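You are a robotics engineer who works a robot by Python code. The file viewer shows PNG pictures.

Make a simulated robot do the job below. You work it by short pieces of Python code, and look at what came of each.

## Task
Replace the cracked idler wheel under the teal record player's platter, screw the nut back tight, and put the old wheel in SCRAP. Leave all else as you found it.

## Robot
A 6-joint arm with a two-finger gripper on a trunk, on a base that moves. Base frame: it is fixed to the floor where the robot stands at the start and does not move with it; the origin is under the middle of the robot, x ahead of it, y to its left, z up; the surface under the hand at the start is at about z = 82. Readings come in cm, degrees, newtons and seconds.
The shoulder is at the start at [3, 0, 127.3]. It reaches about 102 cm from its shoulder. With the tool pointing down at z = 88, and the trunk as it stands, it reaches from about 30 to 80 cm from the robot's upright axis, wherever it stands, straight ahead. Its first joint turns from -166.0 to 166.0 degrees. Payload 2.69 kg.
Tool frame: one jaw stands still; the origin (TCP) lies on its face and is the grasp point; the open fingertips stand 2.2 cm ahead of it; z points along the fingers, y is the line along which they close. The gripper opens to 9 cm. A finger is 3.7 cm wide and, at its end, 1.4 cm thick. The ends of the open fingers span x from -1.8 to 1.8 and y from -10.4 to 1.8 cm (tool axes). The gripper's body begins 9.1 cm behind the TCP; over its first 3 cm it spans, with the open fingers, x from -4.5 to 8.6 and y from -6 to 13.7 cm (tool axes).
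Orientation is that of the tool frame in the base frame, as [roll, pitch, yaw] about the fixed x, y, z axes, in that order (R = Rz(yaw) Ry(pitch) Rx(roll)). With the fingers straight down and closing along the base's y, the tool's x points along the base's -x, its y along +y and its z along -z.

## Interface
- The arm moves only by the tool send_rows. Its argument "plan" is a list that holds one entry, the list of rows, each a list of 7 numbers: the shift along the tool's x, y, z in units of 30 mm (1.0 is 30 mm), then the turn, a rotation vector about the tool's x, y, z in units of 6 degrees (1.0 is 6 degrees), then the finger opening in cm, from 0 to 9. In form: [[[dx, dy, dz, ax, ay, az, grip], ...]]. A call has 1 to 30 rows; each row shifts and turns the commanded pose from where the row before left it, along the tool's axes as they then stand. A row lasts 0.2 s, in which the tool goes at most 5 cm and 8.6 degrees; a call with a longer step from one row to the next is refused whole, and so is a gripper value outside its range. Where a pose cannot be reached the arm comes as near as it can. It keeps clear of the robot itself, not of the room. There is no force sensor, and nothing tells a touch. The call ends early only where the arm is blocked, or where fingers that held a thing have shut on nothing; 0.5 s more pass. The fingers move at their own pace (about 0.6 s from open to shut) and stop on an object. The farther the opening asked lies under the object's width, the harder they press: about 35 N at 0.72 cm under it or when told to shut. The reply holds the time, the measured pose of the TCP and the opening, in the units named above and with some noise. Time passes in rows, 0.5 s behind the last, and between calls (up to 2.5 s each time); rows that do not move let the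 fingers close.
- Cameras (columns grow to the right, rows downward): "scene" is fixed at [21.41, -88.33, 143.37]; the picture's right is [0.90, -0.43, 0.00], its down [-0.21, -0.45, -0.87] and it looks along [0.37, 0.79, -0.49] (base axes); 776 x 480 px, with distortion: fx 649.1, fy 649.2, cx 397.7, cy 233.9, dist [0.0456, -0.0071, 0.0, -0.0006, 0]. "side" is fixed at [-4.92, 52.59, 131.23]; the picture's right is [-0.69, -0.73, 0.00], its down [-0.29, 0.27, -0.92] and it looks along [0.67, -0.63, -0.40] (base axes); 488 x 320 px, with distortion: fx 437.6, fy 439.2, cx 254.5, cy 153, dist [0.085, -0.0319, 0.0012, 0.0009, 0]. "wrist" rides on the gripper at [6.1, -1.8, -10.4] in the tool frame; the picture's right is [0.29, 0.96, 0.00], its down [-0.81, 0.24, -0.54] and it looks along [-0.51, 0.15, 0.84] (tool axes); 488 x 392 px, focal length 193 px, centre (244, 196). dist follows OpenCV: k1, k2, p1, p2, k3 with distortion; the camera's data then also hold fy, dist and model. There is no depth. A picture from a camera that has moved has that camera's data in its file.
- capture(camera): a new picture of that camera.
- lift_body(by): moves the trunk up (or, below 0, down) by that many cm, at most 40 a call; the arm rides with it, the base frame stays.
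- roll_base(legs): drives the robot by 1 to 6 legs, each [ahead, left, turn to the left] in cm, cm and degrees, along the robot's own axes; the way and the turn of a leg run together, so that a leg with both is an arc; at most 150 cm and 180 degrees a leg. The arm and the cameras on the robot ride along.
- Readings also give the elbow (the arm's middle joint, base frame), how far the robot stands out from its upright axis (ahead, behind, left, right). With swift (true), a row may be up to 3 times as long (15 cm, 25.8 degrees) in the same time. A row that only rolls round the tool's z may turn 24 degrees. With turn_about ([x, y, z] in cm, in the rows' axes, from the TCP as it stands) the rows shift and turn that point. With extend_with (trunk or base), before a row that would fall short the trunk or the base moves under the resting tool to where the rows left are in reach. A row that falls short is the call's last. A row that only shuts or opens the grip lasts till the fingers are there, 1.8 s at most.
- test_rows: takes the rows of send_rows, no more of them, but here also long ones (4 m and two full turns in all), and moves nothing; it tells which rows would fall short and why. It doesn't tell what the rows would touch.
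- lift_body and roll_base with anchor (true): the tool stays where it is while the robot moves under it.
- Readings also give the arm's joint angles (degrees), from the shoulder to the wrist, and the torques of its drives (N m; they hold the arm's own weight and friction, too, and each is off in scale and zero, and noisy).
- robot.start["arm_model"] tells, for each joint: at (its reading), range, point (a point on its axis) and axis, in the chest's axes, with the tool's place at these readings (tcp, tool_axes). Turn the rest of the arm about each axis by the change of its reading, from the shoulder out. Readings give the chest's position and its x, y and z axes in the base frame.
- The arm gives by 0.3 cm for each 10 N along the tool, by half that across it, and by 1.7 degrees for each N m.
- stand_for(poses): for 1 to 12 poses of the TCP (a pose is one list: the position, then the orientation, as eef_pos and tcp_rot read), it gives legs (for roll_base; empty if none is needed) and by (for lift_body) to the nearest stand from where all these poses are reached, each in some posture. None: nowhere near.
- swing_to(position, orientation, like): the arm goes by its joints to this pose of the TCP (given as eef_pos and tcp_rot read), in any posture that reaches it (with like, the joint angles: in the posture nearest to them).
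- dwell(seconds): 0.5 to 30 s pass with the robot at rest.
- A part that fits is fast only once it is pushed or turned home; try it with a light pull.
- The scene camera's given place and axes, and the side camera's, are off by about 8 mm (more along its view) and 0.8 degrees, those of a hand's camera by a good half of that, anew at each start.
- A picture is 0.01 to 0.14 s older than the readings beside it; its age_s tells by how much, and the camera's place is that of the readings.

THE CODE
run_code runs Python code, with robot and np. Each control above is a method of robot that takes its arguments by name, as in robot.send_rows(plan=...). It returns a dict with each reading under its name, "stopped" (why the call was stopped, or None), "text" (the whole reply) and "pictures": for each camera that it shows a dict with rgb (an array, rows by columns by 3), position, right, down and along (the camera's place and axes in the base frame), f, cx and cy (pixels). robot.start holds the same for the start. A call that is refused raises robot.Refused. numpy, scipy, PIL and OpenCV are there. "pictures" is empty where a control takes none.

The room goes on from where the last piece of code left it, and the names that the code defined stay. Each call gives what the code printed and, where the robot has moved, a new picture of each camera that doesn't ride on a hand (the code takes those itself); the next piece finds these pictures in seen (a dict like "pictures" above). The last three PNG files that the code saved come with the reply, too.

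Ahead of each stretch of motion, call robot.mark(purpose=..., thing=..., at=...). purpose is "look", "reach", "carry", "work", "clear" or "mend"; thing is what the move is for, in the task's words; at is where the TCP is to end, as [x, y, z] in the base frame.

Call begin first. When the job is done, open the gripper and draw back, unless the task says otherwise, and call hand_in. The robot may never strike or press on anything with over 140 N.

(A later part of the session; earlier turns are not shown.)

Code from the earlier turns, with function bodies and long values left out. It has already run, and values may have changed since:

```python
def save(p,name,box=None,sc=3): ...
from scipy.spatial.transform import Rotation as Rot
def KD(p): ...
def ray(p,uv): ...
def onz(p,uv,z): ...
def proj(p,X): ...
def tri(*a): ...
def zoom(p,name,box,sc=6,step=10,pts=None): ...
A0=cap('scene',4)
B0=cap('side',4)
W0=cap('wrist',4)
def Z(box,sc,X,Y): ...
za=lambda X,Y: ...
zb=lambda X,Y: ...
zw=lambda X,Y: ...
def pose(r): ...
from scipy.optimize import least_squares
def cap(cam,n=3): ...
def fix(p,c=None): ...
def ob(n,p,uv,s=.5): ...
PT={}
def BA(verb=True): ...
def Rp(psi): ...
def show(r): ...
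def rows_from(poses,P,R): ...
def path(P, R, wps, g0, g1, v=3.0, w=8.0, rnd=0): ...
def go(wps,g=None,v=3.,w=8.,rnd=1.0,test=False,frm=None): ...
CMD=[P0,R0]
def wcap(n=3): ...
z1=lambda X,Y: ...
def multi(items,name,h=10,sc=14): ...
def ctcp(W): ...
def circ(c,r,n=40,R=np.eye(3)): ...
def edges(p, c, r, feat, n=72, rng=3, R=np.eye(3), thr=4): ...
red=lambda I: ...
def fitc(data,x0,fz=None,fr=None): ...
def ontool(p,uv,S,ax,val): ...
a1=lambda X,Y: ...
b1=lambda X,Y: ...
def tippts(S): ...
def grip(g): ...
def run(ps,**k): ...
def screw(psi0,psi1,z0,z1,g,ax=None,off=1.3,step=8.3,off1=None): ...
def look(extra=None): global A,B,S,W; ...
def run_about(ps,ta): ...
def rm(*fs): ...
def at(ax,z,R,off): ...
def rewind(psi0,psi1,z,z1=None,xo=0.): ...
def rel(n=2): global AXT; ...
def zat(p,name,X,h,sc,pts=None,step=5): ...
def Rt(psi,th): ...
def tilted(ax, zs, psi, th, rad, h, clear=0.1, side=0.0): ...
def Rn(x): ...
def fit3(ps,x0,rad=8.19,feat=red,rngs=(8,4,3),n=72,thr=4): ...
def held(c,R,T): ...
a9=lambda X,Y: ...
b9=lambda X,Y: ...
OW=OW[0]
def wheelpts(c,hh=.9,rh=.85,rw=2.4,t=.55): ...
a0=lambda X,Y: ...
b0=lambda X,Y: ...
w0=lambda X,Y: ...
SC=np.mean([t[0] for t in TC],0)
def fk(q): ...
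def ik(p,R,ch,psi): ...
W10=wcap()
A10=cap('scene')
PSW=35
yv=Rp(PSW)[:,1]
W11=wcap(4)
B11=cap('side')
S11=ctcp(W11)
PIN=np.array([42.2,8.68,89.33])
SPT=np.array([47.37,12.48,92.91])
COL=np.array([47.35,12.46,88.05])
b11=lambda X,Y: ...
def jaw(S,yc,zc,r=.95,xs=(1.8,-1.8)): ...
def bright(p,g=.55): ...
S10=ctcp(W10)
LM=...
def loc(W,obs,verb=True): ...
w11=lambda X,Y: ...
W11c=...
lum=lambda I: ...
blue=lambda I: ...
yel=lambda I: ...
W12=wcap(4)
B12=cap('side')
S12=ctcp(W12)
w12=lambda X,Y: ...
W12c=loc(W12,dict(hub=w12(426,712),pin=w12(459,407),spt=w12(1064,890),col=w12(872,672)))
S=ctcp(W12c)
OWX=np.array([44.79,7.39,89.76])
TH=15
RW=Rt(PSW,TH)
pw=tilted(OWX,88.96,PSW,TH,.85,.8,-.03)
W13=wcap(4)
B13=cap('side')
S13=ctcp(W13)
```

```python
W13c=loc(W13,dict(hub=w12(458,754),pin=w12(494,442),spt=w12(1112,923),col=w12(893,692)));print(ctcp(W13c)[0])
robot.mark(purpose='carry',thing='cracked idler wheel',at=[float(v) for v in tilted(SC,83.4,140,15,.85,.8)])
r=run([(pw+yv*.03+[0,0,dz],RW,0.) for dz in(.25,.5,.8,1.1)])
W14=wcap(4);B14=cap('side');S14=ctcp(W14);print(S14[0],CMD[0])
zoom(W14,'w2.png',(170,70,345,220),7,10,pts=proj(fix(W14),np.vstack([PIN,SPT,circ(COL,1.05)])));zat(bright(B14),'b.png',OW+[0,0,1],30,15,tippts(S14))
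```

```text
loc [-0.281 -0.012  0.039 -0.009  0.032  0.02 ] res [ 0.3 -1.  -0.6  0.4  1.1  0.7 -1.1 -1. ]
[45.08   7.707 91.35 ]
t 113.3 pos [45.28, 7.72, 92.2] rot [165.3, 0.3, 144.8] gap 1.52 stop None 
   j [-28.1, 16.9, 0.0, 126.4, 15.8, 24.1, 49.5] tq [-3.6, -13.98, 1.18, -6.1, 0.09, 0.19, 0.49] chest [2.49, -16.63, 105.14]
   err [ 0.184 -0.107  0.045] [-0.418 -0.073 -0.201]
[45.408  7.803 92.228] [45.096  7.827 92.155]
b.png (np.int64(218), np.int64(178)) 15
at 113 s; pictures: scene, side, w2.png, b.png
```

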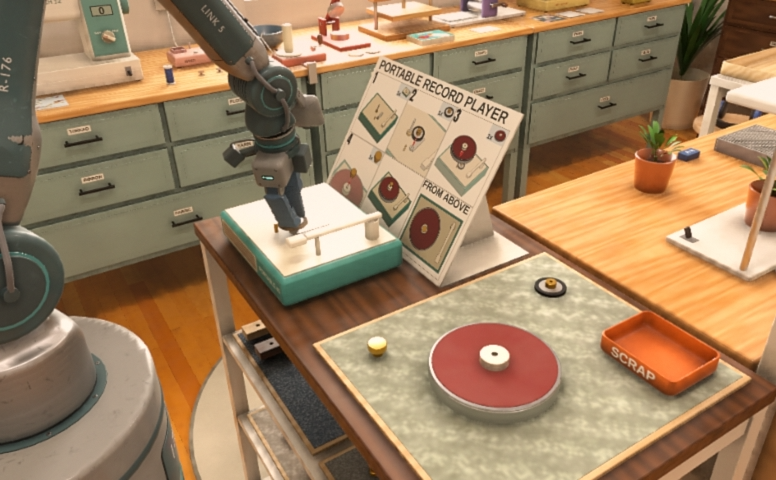

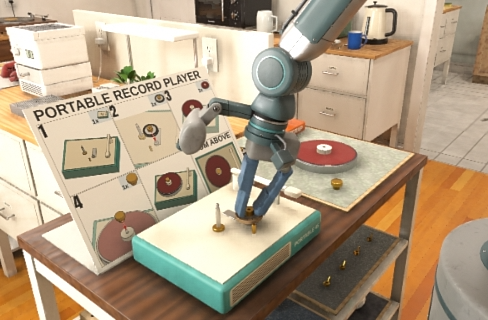

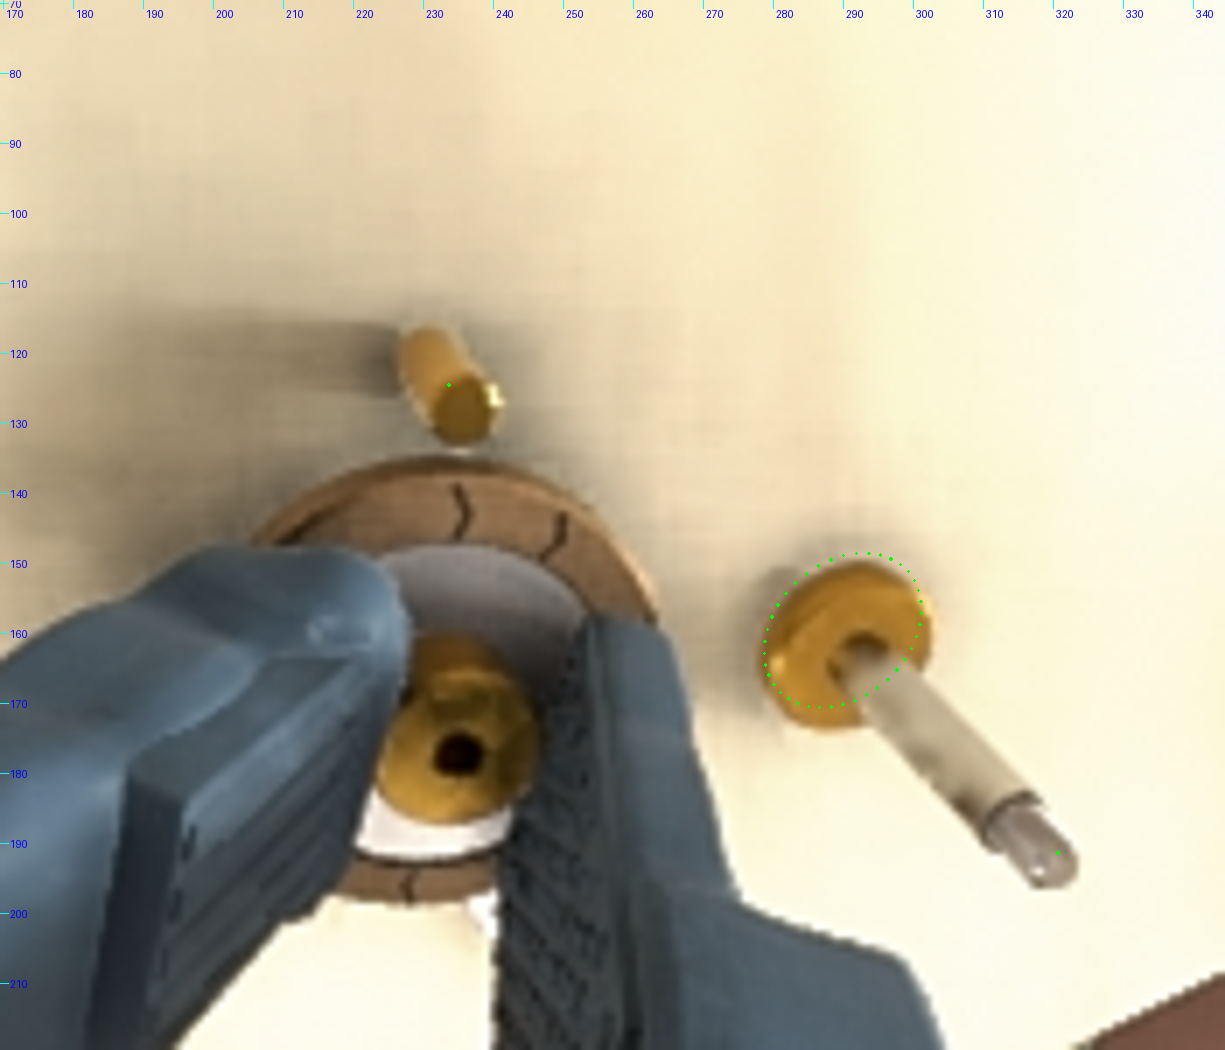

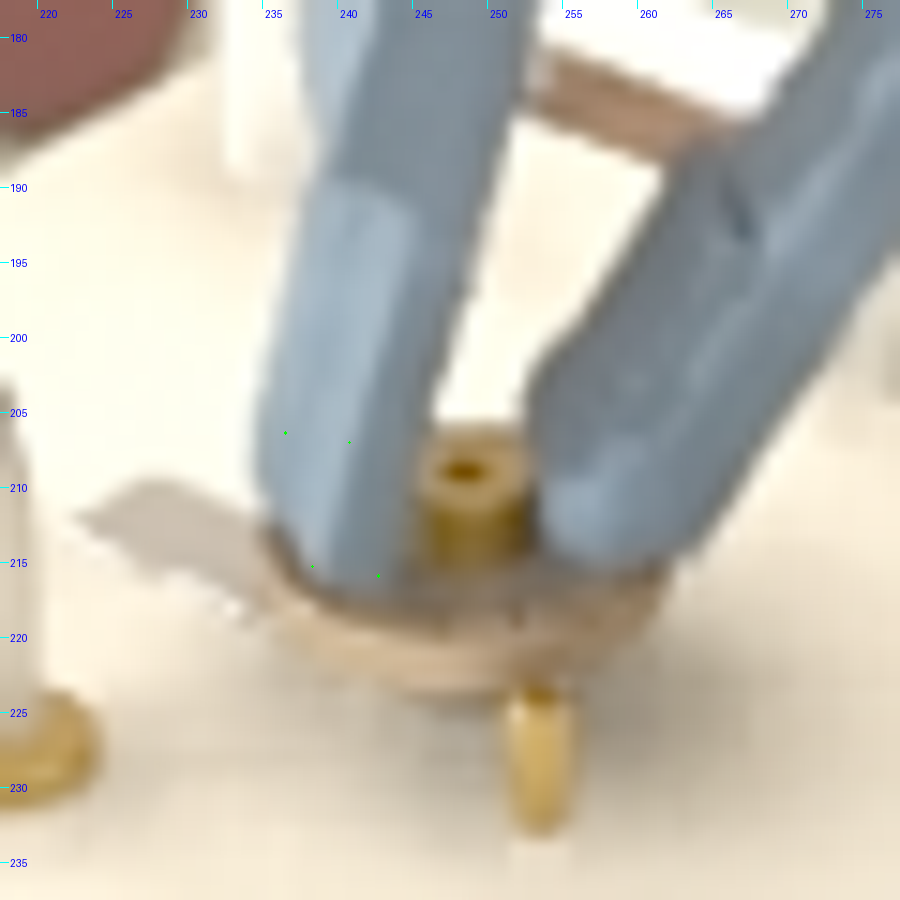

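```python
print('partition near edge',[onz(fix(A0),uv,z) for uv,z in(((751,375),80),((751,375),82),((775,278),97))])
print(tri((fix(A0),(758,345)),(fix(B0),(269,114))), tri((fix(W10),Z((0,0),2.8,1110,657)),(fix(A0),(759,358)),(fix(W0),(171,250))))
PSS=155;RS=Rt(PSS,15);SCW=SC[:2]+[0.,-.6]
ps_=tilted(SCW,82.8+.6,PSS,15,.85,.8,.1)
wps=[(pw+yv*.03+[0,0,3],RW,1.2),(pw+[0,-2,7.5],RW),((57,-22,98),Rt(90,15)),(ps_+[-2,1.5,7.5],Rt(150,15)),(ps_+[0,0,4.5],RS,2),(ps_+[0,0,1.2],RS,1.6)]
go(wps,test=True,v=3.3);print(ik(ps_,RS,np.array([2.5,-16.65,105.2]),PSS))
```

```text
partition near edge [array([ 92.924, -45.789,  80.   ]), array([ 90.643, -47.124,  82.   ]), array([ 90.449, -46.269,  97.   ])]
(array([ 92.78, -45.41,  84.41]), [0.54, 0.54]) (array([ 93.71, -45.33,  81.54]), [0.05, 0.81, 0.85])
26 every row is in reach
(array([ 14.,  69.,  39., -13.,  63., 146.]), np.float64(0.0))
at 113 s; pictures: scene, side
```

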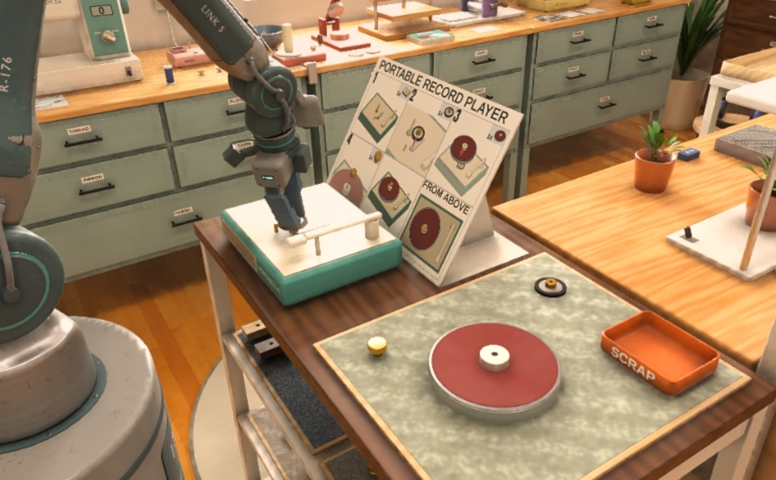

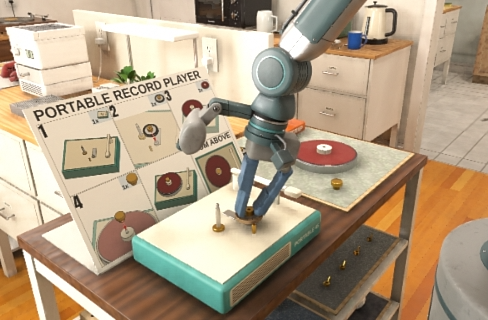

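```python
PSS=160;RS=Rt(PSS,15);SCW=SC[:2]+[-.3,-.3]
ps_=tilted(SCW,82.8+.6,PSS,15,.85,.8,.1)
wps=[(pw+yv*.03+[0,0,3],RW,1.2),(pw+[0,-1.5,7.5],RW),((57,-22,98),Rt(95,15)),(ps_+[-2,1.5,7.5],RS),(ps_+[0,0,4.5],RS,2),(ps_+[0,0,1.2],RS,1.6)]
r=go(wps,v=3.3)
W15=wcap(4);A15=cap('scene',6);B15=cap('side',6);S15=ctcp(W15);print(S15[0],CMD[0])
zoom(W15,'w.png',(60,40,430,330),3,20);zat(A15,'a.png',SC,70,7,tippts(S15),10);zoom(B15,'b.png',(200,190,275,245),16,5,proj(fix(B15),np.array([[*OWX[:2],z] for z in(87.6,88.36,89,89.76)])))
```

```text
t 118.9 pos [81.6, -40.96, 86.75] rot [165.0, -0.1, 20.2] gap 1.49 stop None 
   j [14.1, 67.4, 0.0, 39.4, -13.8, 64.9, 150.7] tq [-2.71, -26.88, 1.04, -7.5, -0.35, 0.27, 0.44] chest [2.75, -16.71, 105.22]
   err [ 0.442 -0.425 -0.075] [ 0.034 -0.094  0.2  ]
[ 81.531 -40.966  86.837] [ 81.158 -40.535  86.825]
a.png (np.int64(589), np.int64(273)) 7
at 119 s; pictures: scene, side, w.png, a.png, b.png
```

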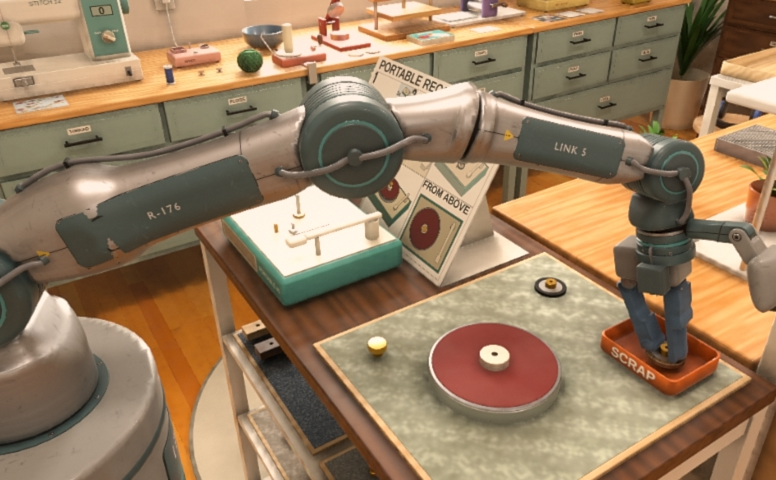

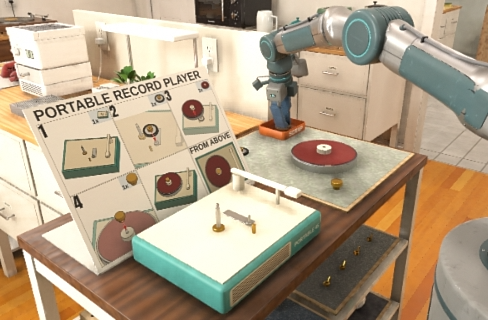

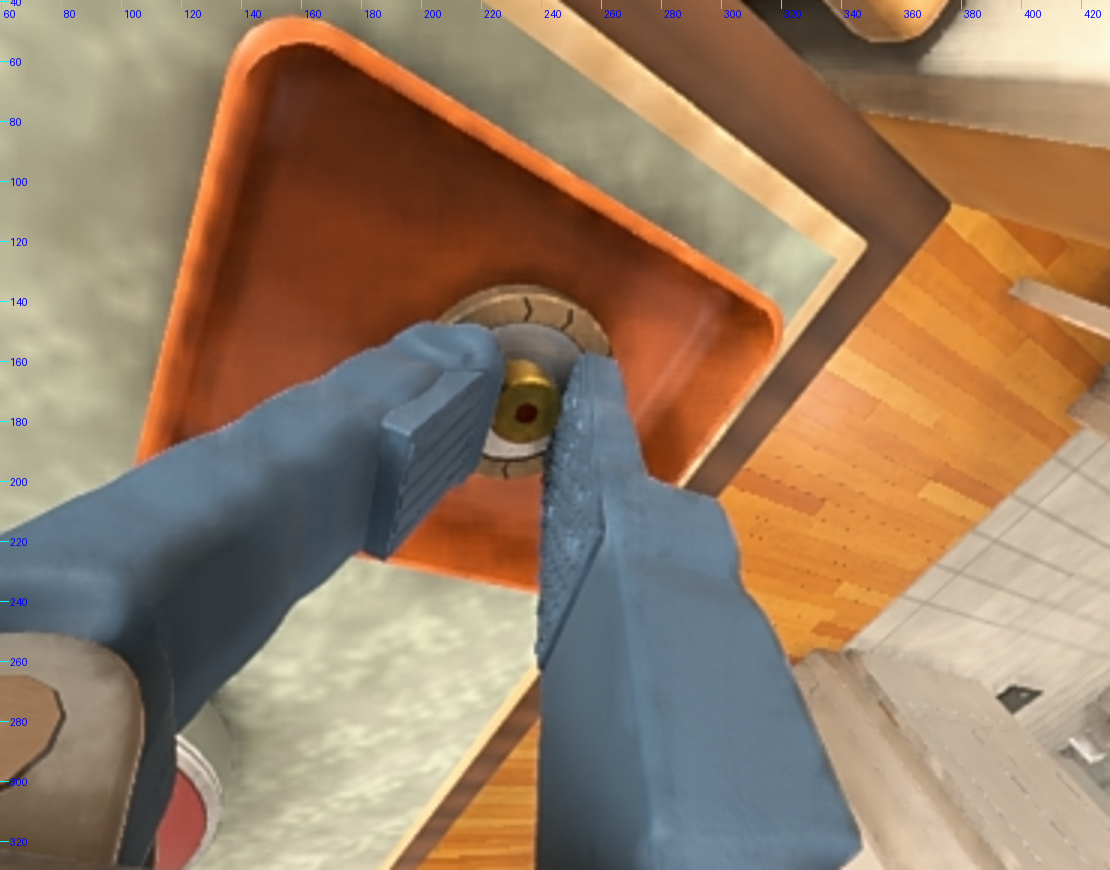

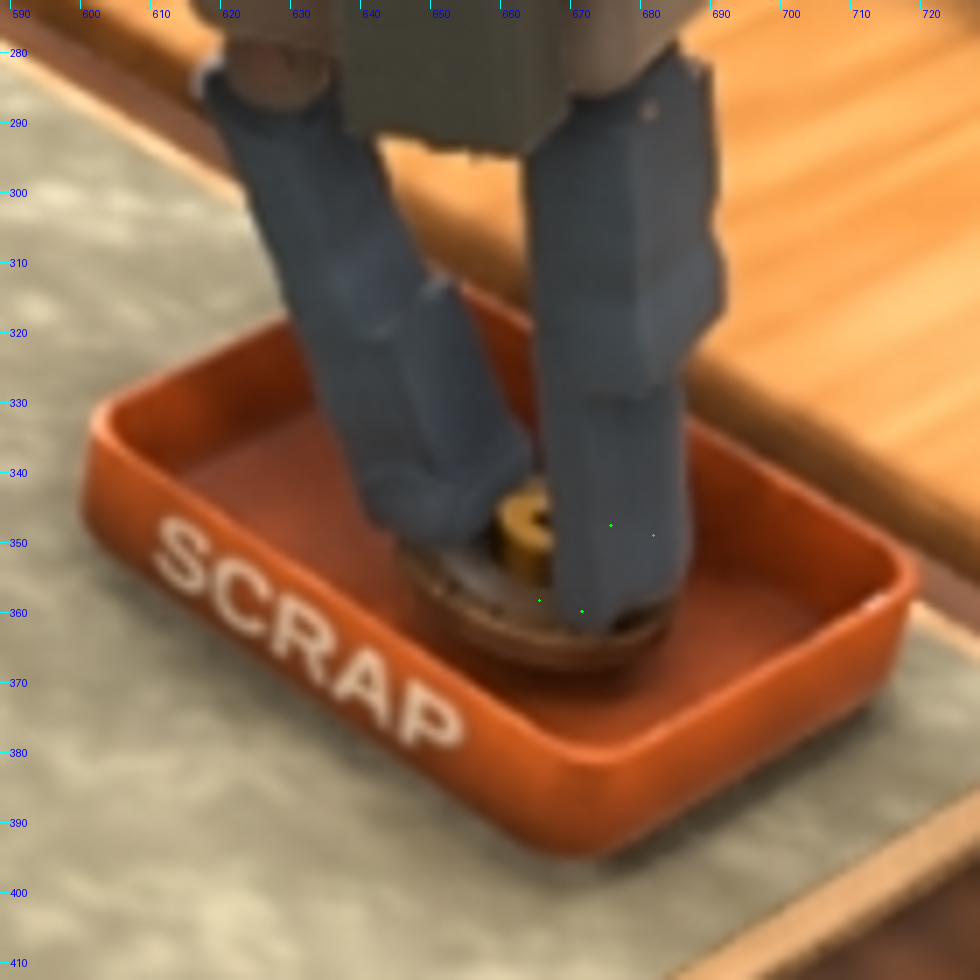

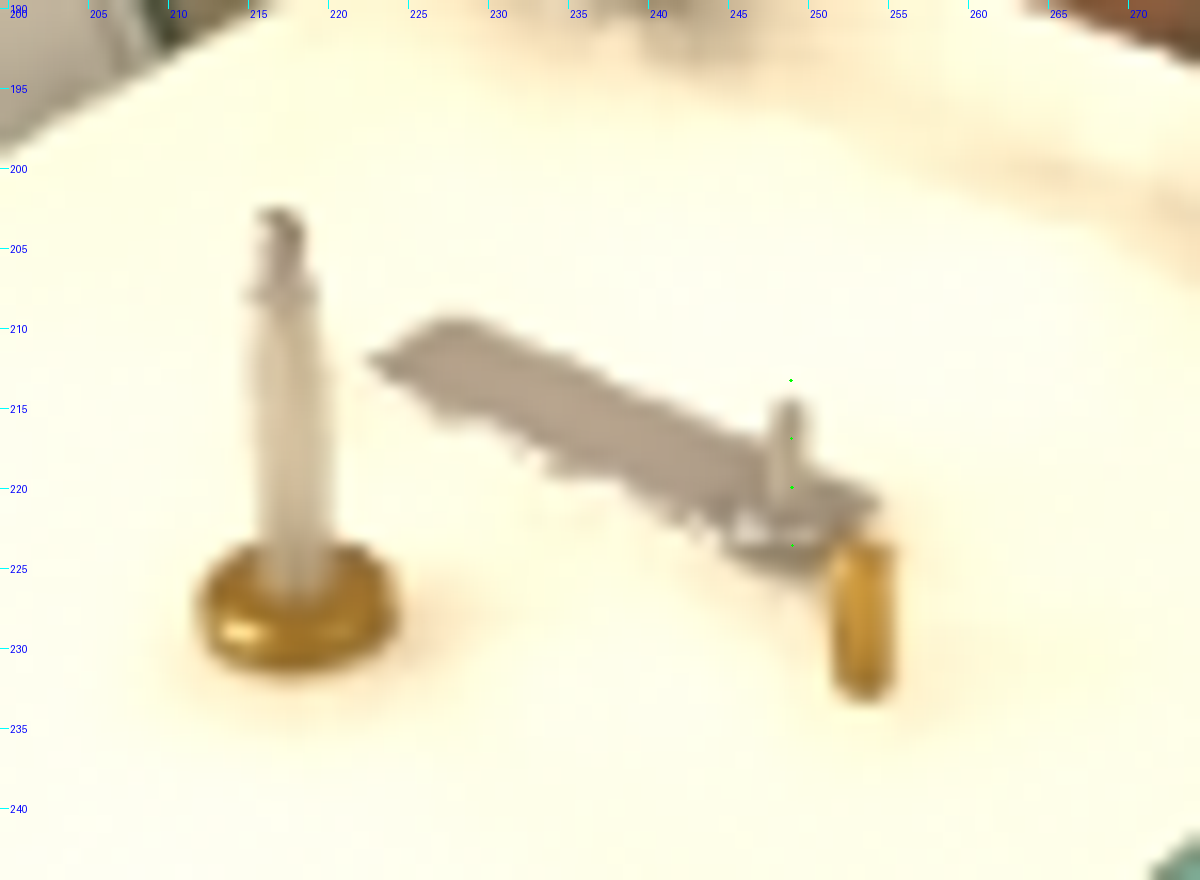

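```python
r=run([(ps_+[0,0,dz],RS,0.) for dz in(.7,.35,.12)])
ys=Rp(PSS)[:,1]
robot.mark(purpose='clear',thing='cracked idler wheel',at=[float(v) for v in ps_+[0,0,6]])
r=run([(ps_+[0,0,.12],RS,2.1),(ps_+ys*.1+[0,0,.7],RS,2.1),(ps_+ys*.1+[0,0,2.2],RS,2.5),(ps_+[0,0,4.2],RS,2.5)])
CMD[0]=CMD[0]+[.3,-.3,0]
x=fitc([(W10,edges(W10,PT['whl']-[0,0,.8],1.82,blue,thr=15)),(A10,edges(A10,PT['whl']-[0,0,.8],1.82,blue,thr=15))],[*PT['whl'][:2],83.1,1.82])
NW=x[:3].copy();PSN=100;RN=Rt(PSN,15);yn=Rp(PSN)[:,1];pn=tilted(NW,83.1,PSN,15,.85,.8,0.)
robot.mark(purpose='reach',thing='new idler wheel',at=[float(v) for v in pn])
r=go([(ps_+[0,1.5,6.3],Rt(155,15)),(pn+yn*.35+[0,-2,5.5],RN),(pn+yn*.35+[0,0,1.5],RN,1.6)],g=2.5)
W16=wcap(4);A16=cap('scene',4);S16=ctcp(W16);print(S16[0],CMD[0])
x=fitc([(W16,edges(W16,NW,1.82,blue,thr=15,rng=6))],[*NW,1.82],fr=1.82)
x=fitc([(W16,edges(W16,x[:3],1.82,blue,thr=15))],x,fr=1.82);fitc([(W16,edges(W16,x[:3],1.82,blue,thr=15))],x,fz=83.1)
zoom(W16,'w.png',(160,100,300,220),8,10,proj(fix(W16),circ(x[:3],1.82)));zat(bright(A16),'a.png',NW+[0,0,1.5],30,15,tippts(S16))
```

```text
t 119.9 pos [81.49, -40.97, 86.05] rot [164.7, -0.1, 20.3] gap 1.49 stop None 
   j [14.1, 67.5, 0.0, 40.6, -14.0, 63.6, 151.2] tq [-5.31, -23.42, 1.37, -5.9, 0.02, 0.53, 0.6] chest [2.7, -16.71, 105.22]
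   err [ 0.332 -0.435  0.305] [-0.247 -0.197  0.3  ]
t 122.2 pos [81.19, -40.7, 89.87] rot [165.2, 0.1, 19.9] gap 2.47 stop None 
   j [14.0, 65.0, 0.0, 39.6, -13.4, 67.4, 150.5] tq [-3.82, -26.1, 0.91, -8.29, -0.66, 0.37, 0.54] chest [2.75, -16.71, 105.22]
   err [ 0.032 -0.165  0.045] [ 0.154  0.162 -0.1  ]
circle [ 78.511 -19.893  83.12    1.871] n 134 mad 0.027
t 125.2 pos [79.1, -19.73, 86.8] rot [164.9, 0.0, 79.9] gap 2.47 stop None 
   j [1.9, 51.1, 0.0, 73.1, -3.4, 40.7, 100.7] tq [-3.92, -23.91, 1.4, -8.5, -0.21, 0.21, 0.49] chest [2.78, -16.77, 105.28]
   err [-0.243  0.309  0.075] [-0.017 -0.098 -0.1  ]
[ 79.039 -19.828  86.819] [ 79.343 -20.039  86.725]
circle [ 78.341 -19.758  83.594   1.82 ] n 57 mad 0.011
circle [ 78.348 -19.77   83.575   1.82 ] n 56 mad 0.01
circle [ 78.451 -20.016  83.1     1.886] n 56 mad 0.011
a.png (np.int64(521), np.int64(247)) 15
at 125 s; pictures: scene, side, w.png, a.png
```

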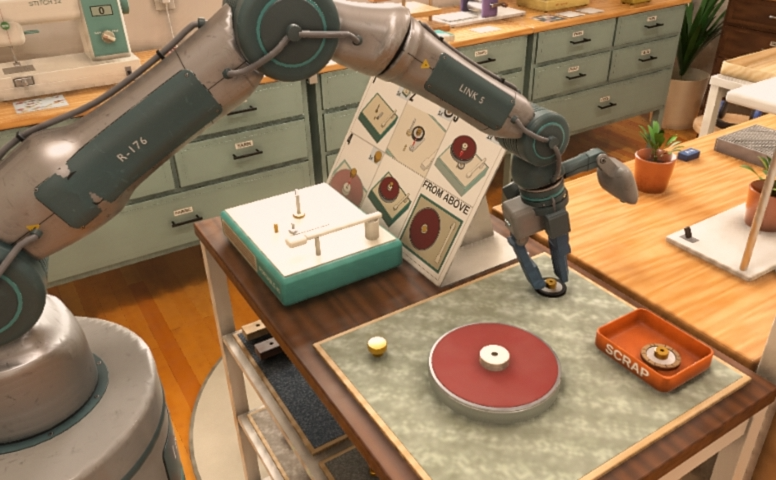

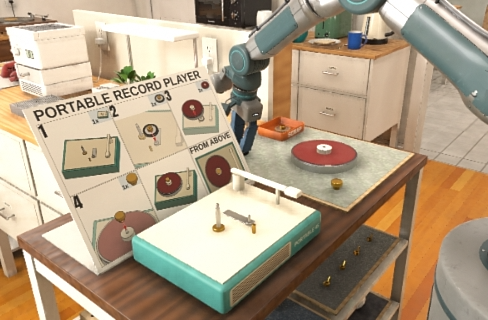

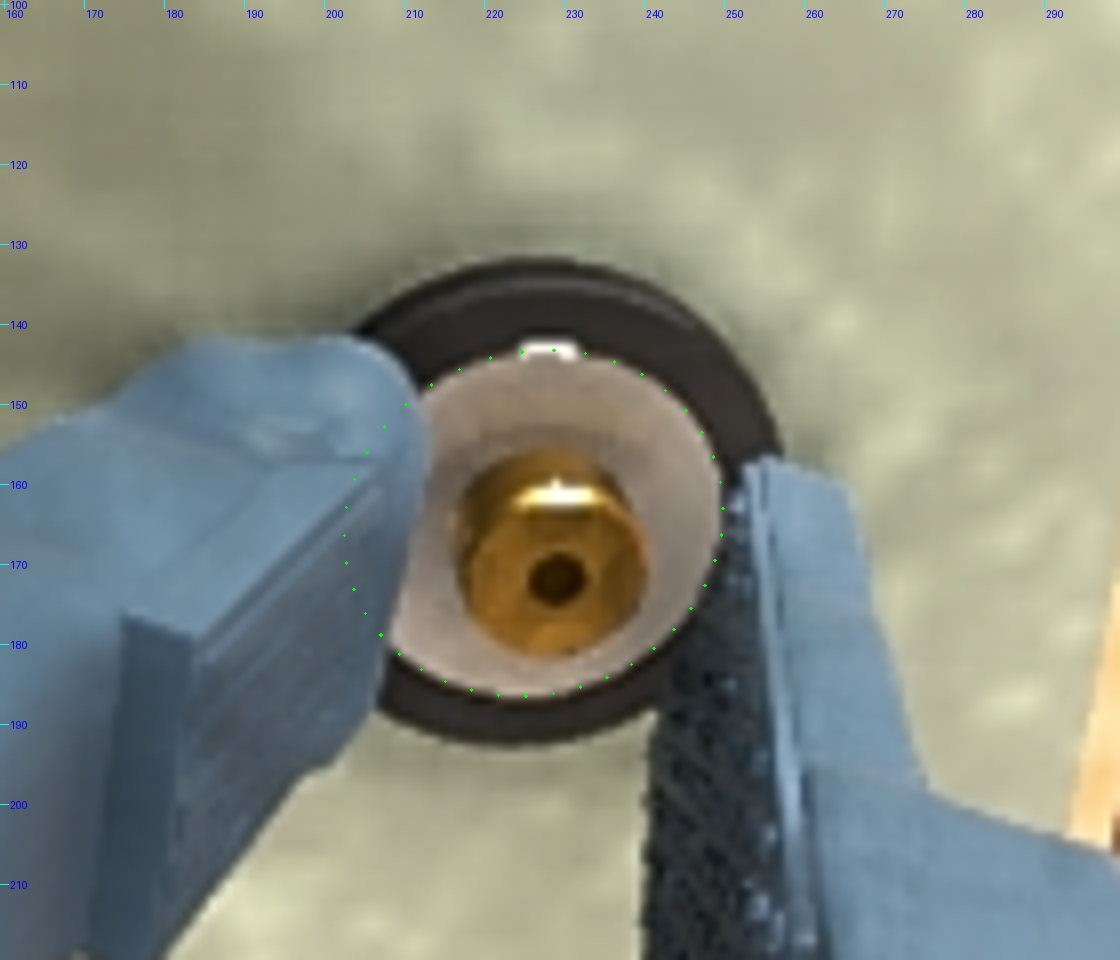

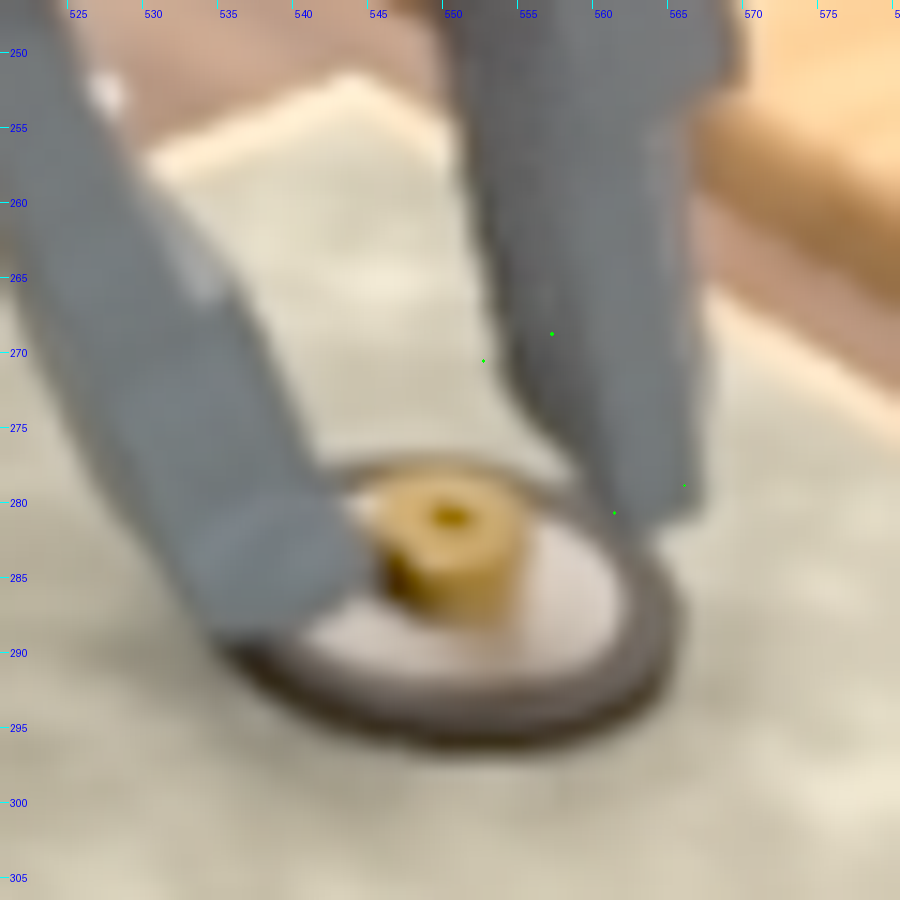

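```python
x=fitc([(W16,edges(W16,x[:3],1.82,blue,thr=15))],x,fz=83.3);print(onz(fix(W16),Z((160,100),8,557,579),84.1))
NW=x[:3].copy();CMD[0]=S16[0].copy()
pn=tilted(NW,83.3,PSN,15,.85,.8,0.0)
r=run([(pn+yn*.25+[0,0,.75],RN,2.5),(pn+yn*.15+[0,0,.3],RN,2.2),(pn+yn*.03+[0,0,.08],RN,2.2),(pn,RN,2.2)])
W=wcap(4);A=cap('scene',4);S=ctcp(W);print(S[0],CMD[0]);fitc([(W,edges(W,NW,1.85,blue,thr=10))],x,fr=1.855)
zoom(W,'w.png',(170,70,345,220),7,10);zat(bright(A),'a.png',NW+[0,0,1.5],30,15,tippts(S))
```

```text
circle [ 78.408 -19.913  83.3     1.858] n 56 mad 0.01
[ 78.439 -19.955  84.1  ]
t 126.2 pos [78.94, -20.01, 85.7] rot [165.1, 0.1, 79.8] gap 2.09 stop None 
   j [2.0, 52.0, 0.0, 73.0, -3.3, 40.1, 100.6] tq [-3.86, -18.38, 0.88, -6.1, 0.06, 0.28, 0.52] chest [2.51, -16.75, 105.33]
   err [ 0.044 -0.011  0.275] [-0.081  0.116 -0.2  ]
[ 78.795 -20.001  85.755] [ 78.896 -19.999  85.425]
circle [ 78.244 -19.879  83.266   1.855] n 39 mad 0.015
a.png (np.int64(520), np.int64(246)) 15
at 126 s; pictures: scene, side, w.png, a.png
```

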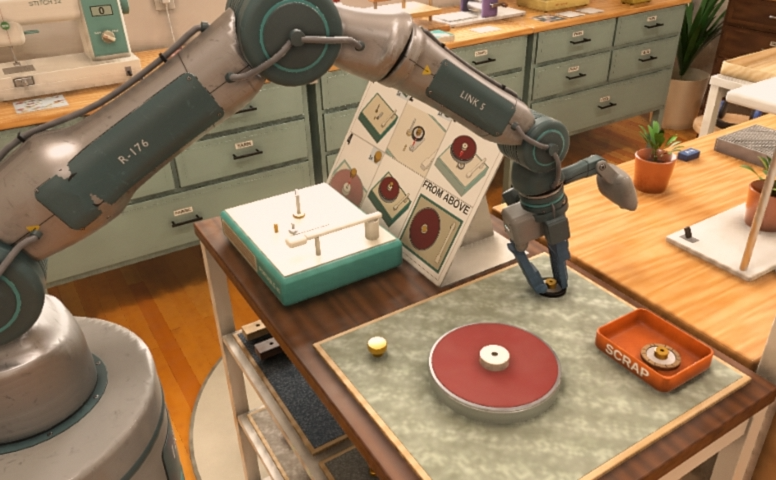

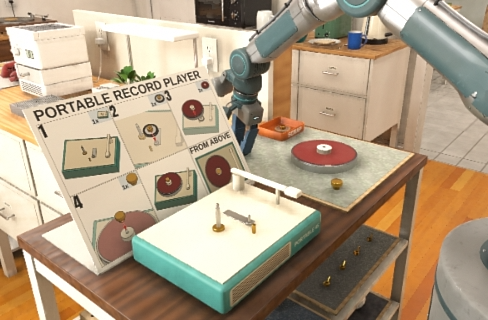

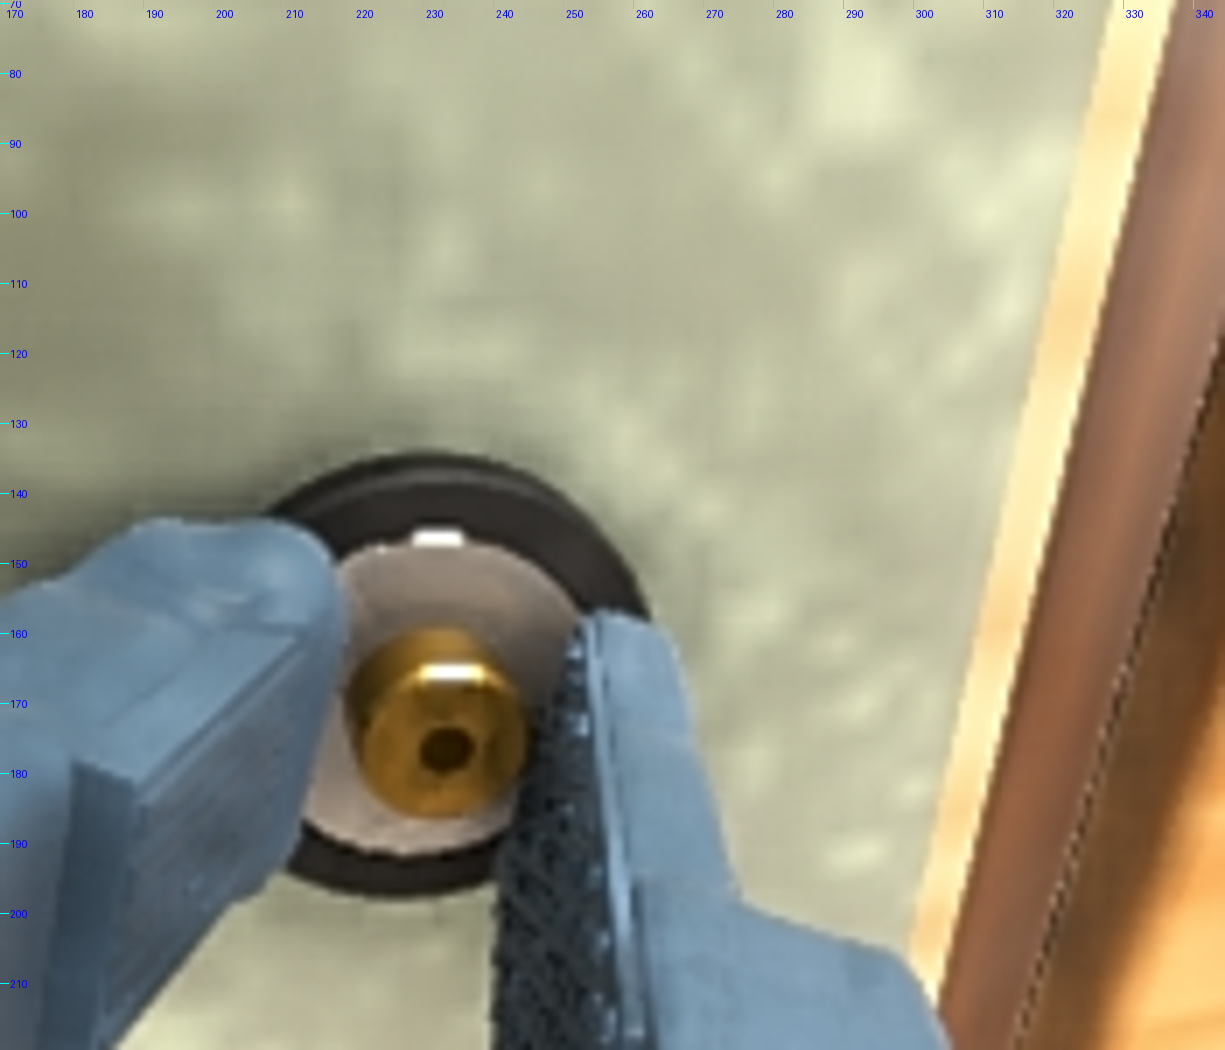

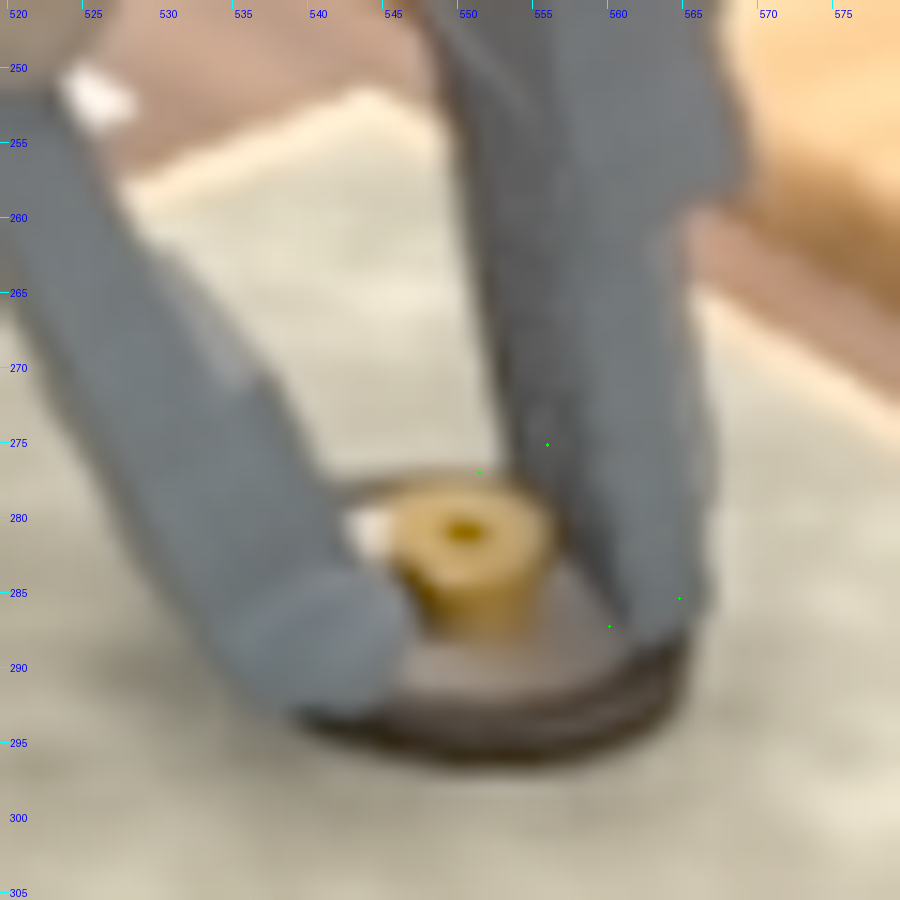

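```python
r=grip(0.)
W17=wcap(4);A17=cap('scene',4);S17=ctcp(W17);print(S17[0],CMD[0])
zoom(W17,'w0.png',(190,120,280,210),9,10)
if 1.3<r['finger_gap']<1.8:
    robot.mark(purpose='carry',thing='new idler wheel',at=[float(v) for v in pw])
    r=run([(pn+[0,0,dz],RN,0.) for dz in(.5,1.3,2.5)])
W18=wcap(4);A18=cap('scene',4);S18=ctcp(W18);print(S18[0],CMD[0])
zoom(W18,'w.png',(190,120,280,210),9,10);zat(bright(A18),'a.png',NW+[0,0,2.5],30,15,tippts(S18))
```

```text
t 126.8 pos [79.05, -19.93, 85.67] rot [165.1, 0.1, 79.8] gap 1.51 stop None 
   j [2.0, 52.0, 0.0, 73.0, -3.3, 40.1, 100.6] tq [-4.11, -19.74, 1.84, -5.98, -0.19, 0.1, 0.69] chest [2.49, -16.74, 105.32]
   err [0.154 0.069 0.245] [-0.081  0.116 -0.2  ]
[ 78.809 -20.025  85.732] [ 78.896 -19.999  85.425]
t 128.4 pos [79.14, -20.0, 87.74] rot [165.2, 0.1, 79.8] gap 1.49 stop None 
   j [2.0, 50.5, 0.0, 72.3, -3.1, 42.3, 100.3] tq [-3.19, -22.37, 1.13, -7.87, -0.1, 0.18, 0.37] chest [2.9, -16.74, 105.18]
   err [ 0.244 -0.001 -0.185] [-0.063  0.214 -0.2  ]
[ 79.039 -19.978  87.804] [ 78.896 -19.999  87.925]
a.png (np.int64(521), np.int64(241)) 15
at 128 s; pictures: scene, side, w0.png, w.png, a.png
```

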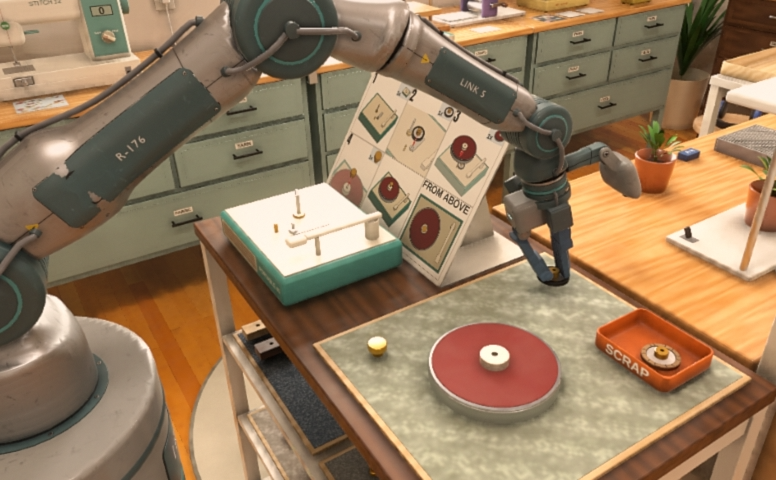

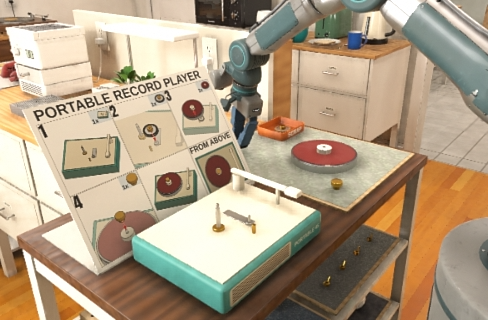

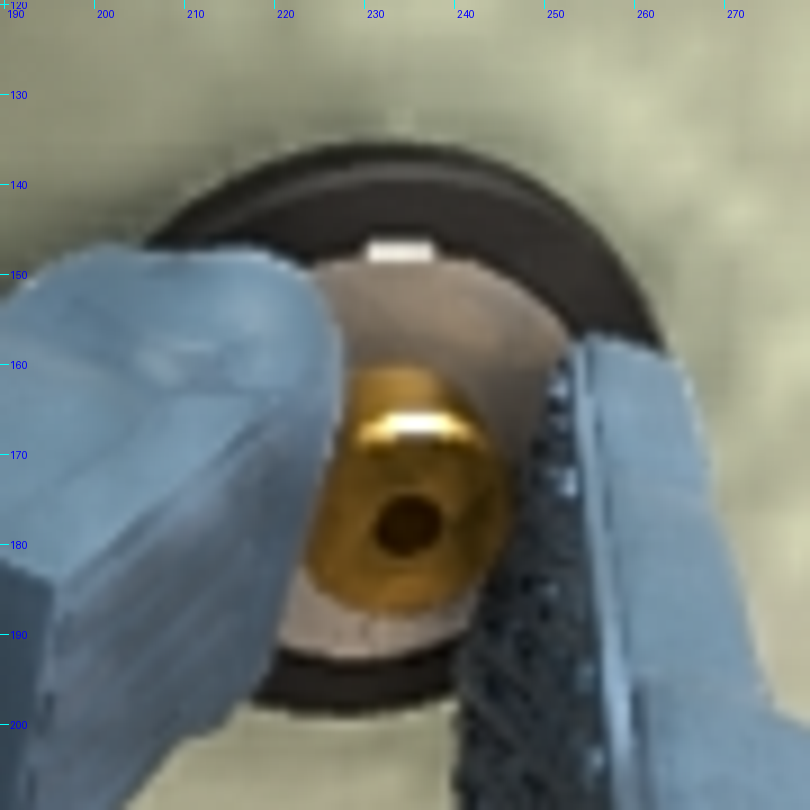

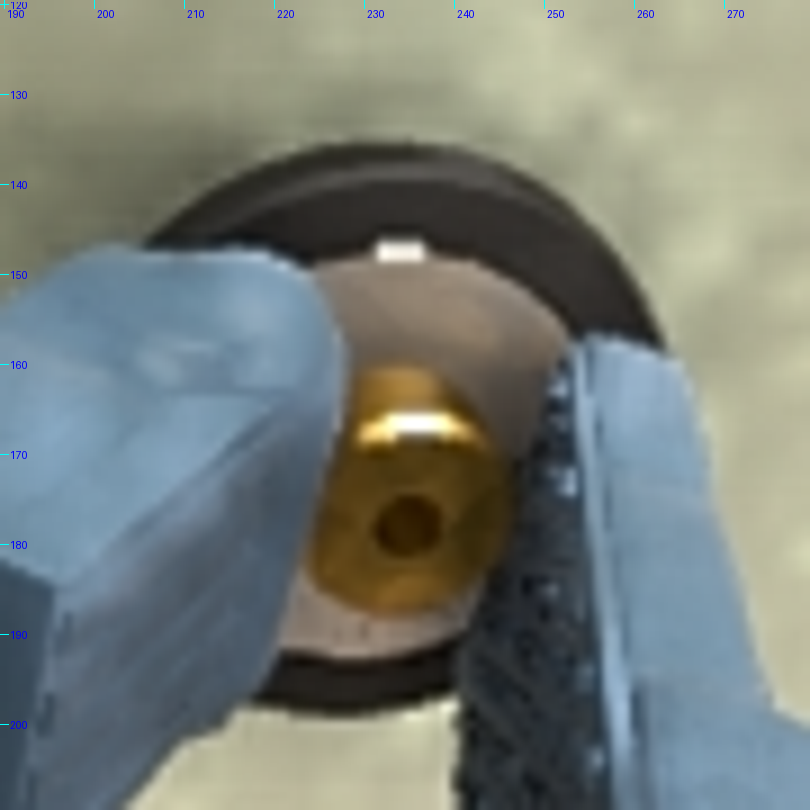

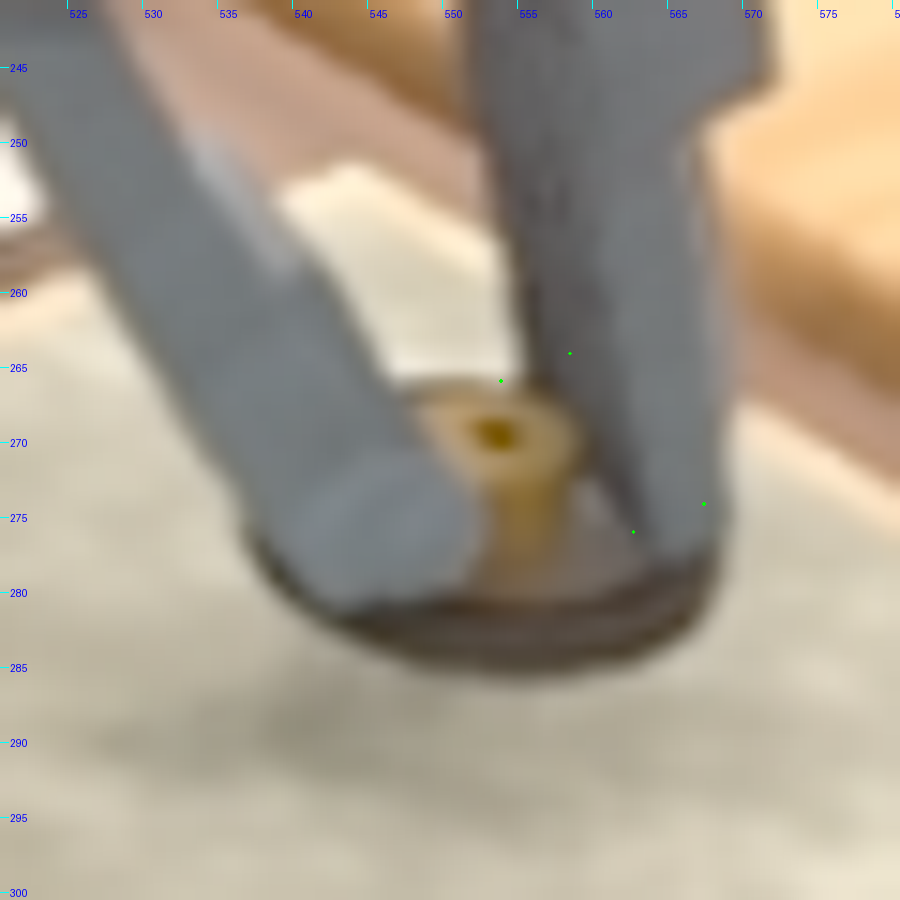

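```python
PWT=ctcp(W13c)[0].copy();print(PWT)
wps=[(pn+[-3,-2,7.5],RN),((57,-21,98),Rt(88,15)),(PWT+[0,-1.5,7],RW),(PWT+[0,0,4.5],RW,2),(PWT+[0,0,2.0],RW,1.3)]
r=go(wps,v=3.2)
W19=wcap(4);A19=cap('scene');B19=cap('side',4);S19=ctcp(W19);print(S19[0],CMD[0])
zoom(W19,'w2.png',(170,70,345,220),7,10,pts=proj(fix(W19),np.vstack([PIN,SPT,circ(COL,1.05)])));zat(bright(B19),'b.png',OW+[0,0,1],30,15,tippts(S19));zoom(W19,'w.png',(0,0,488,392),2.8,20,pts=proj(fix(W19),np.array(list(PT.values()))))
```

```text
[45.08   7.707 91.35 ]
t 133.8 pos [45.13, 7.64, 93.42] rot [164.9, 0.0, 144.8] gap 1.49 stop None 
   j [-27.8, 15.3, 0.0, 126.3, 15.8, 25.5, 49.5] tq [-4.3, -14.11, 1.02, -7.05, -0.07, 0.29, 0.44] chest [2.51, -16.47, 105.23]
   err [ 0.05  -0.067  0.07 ] [ 0.082 -0.058 -0.2  ]
[45.267  7.62  93.333] [45.08   7.707 93.35 ]
b.png (np.int64(218), np.int64(178)) 15
at 134 s; pictures: scene, side, w2.png, b.png, w.png
```

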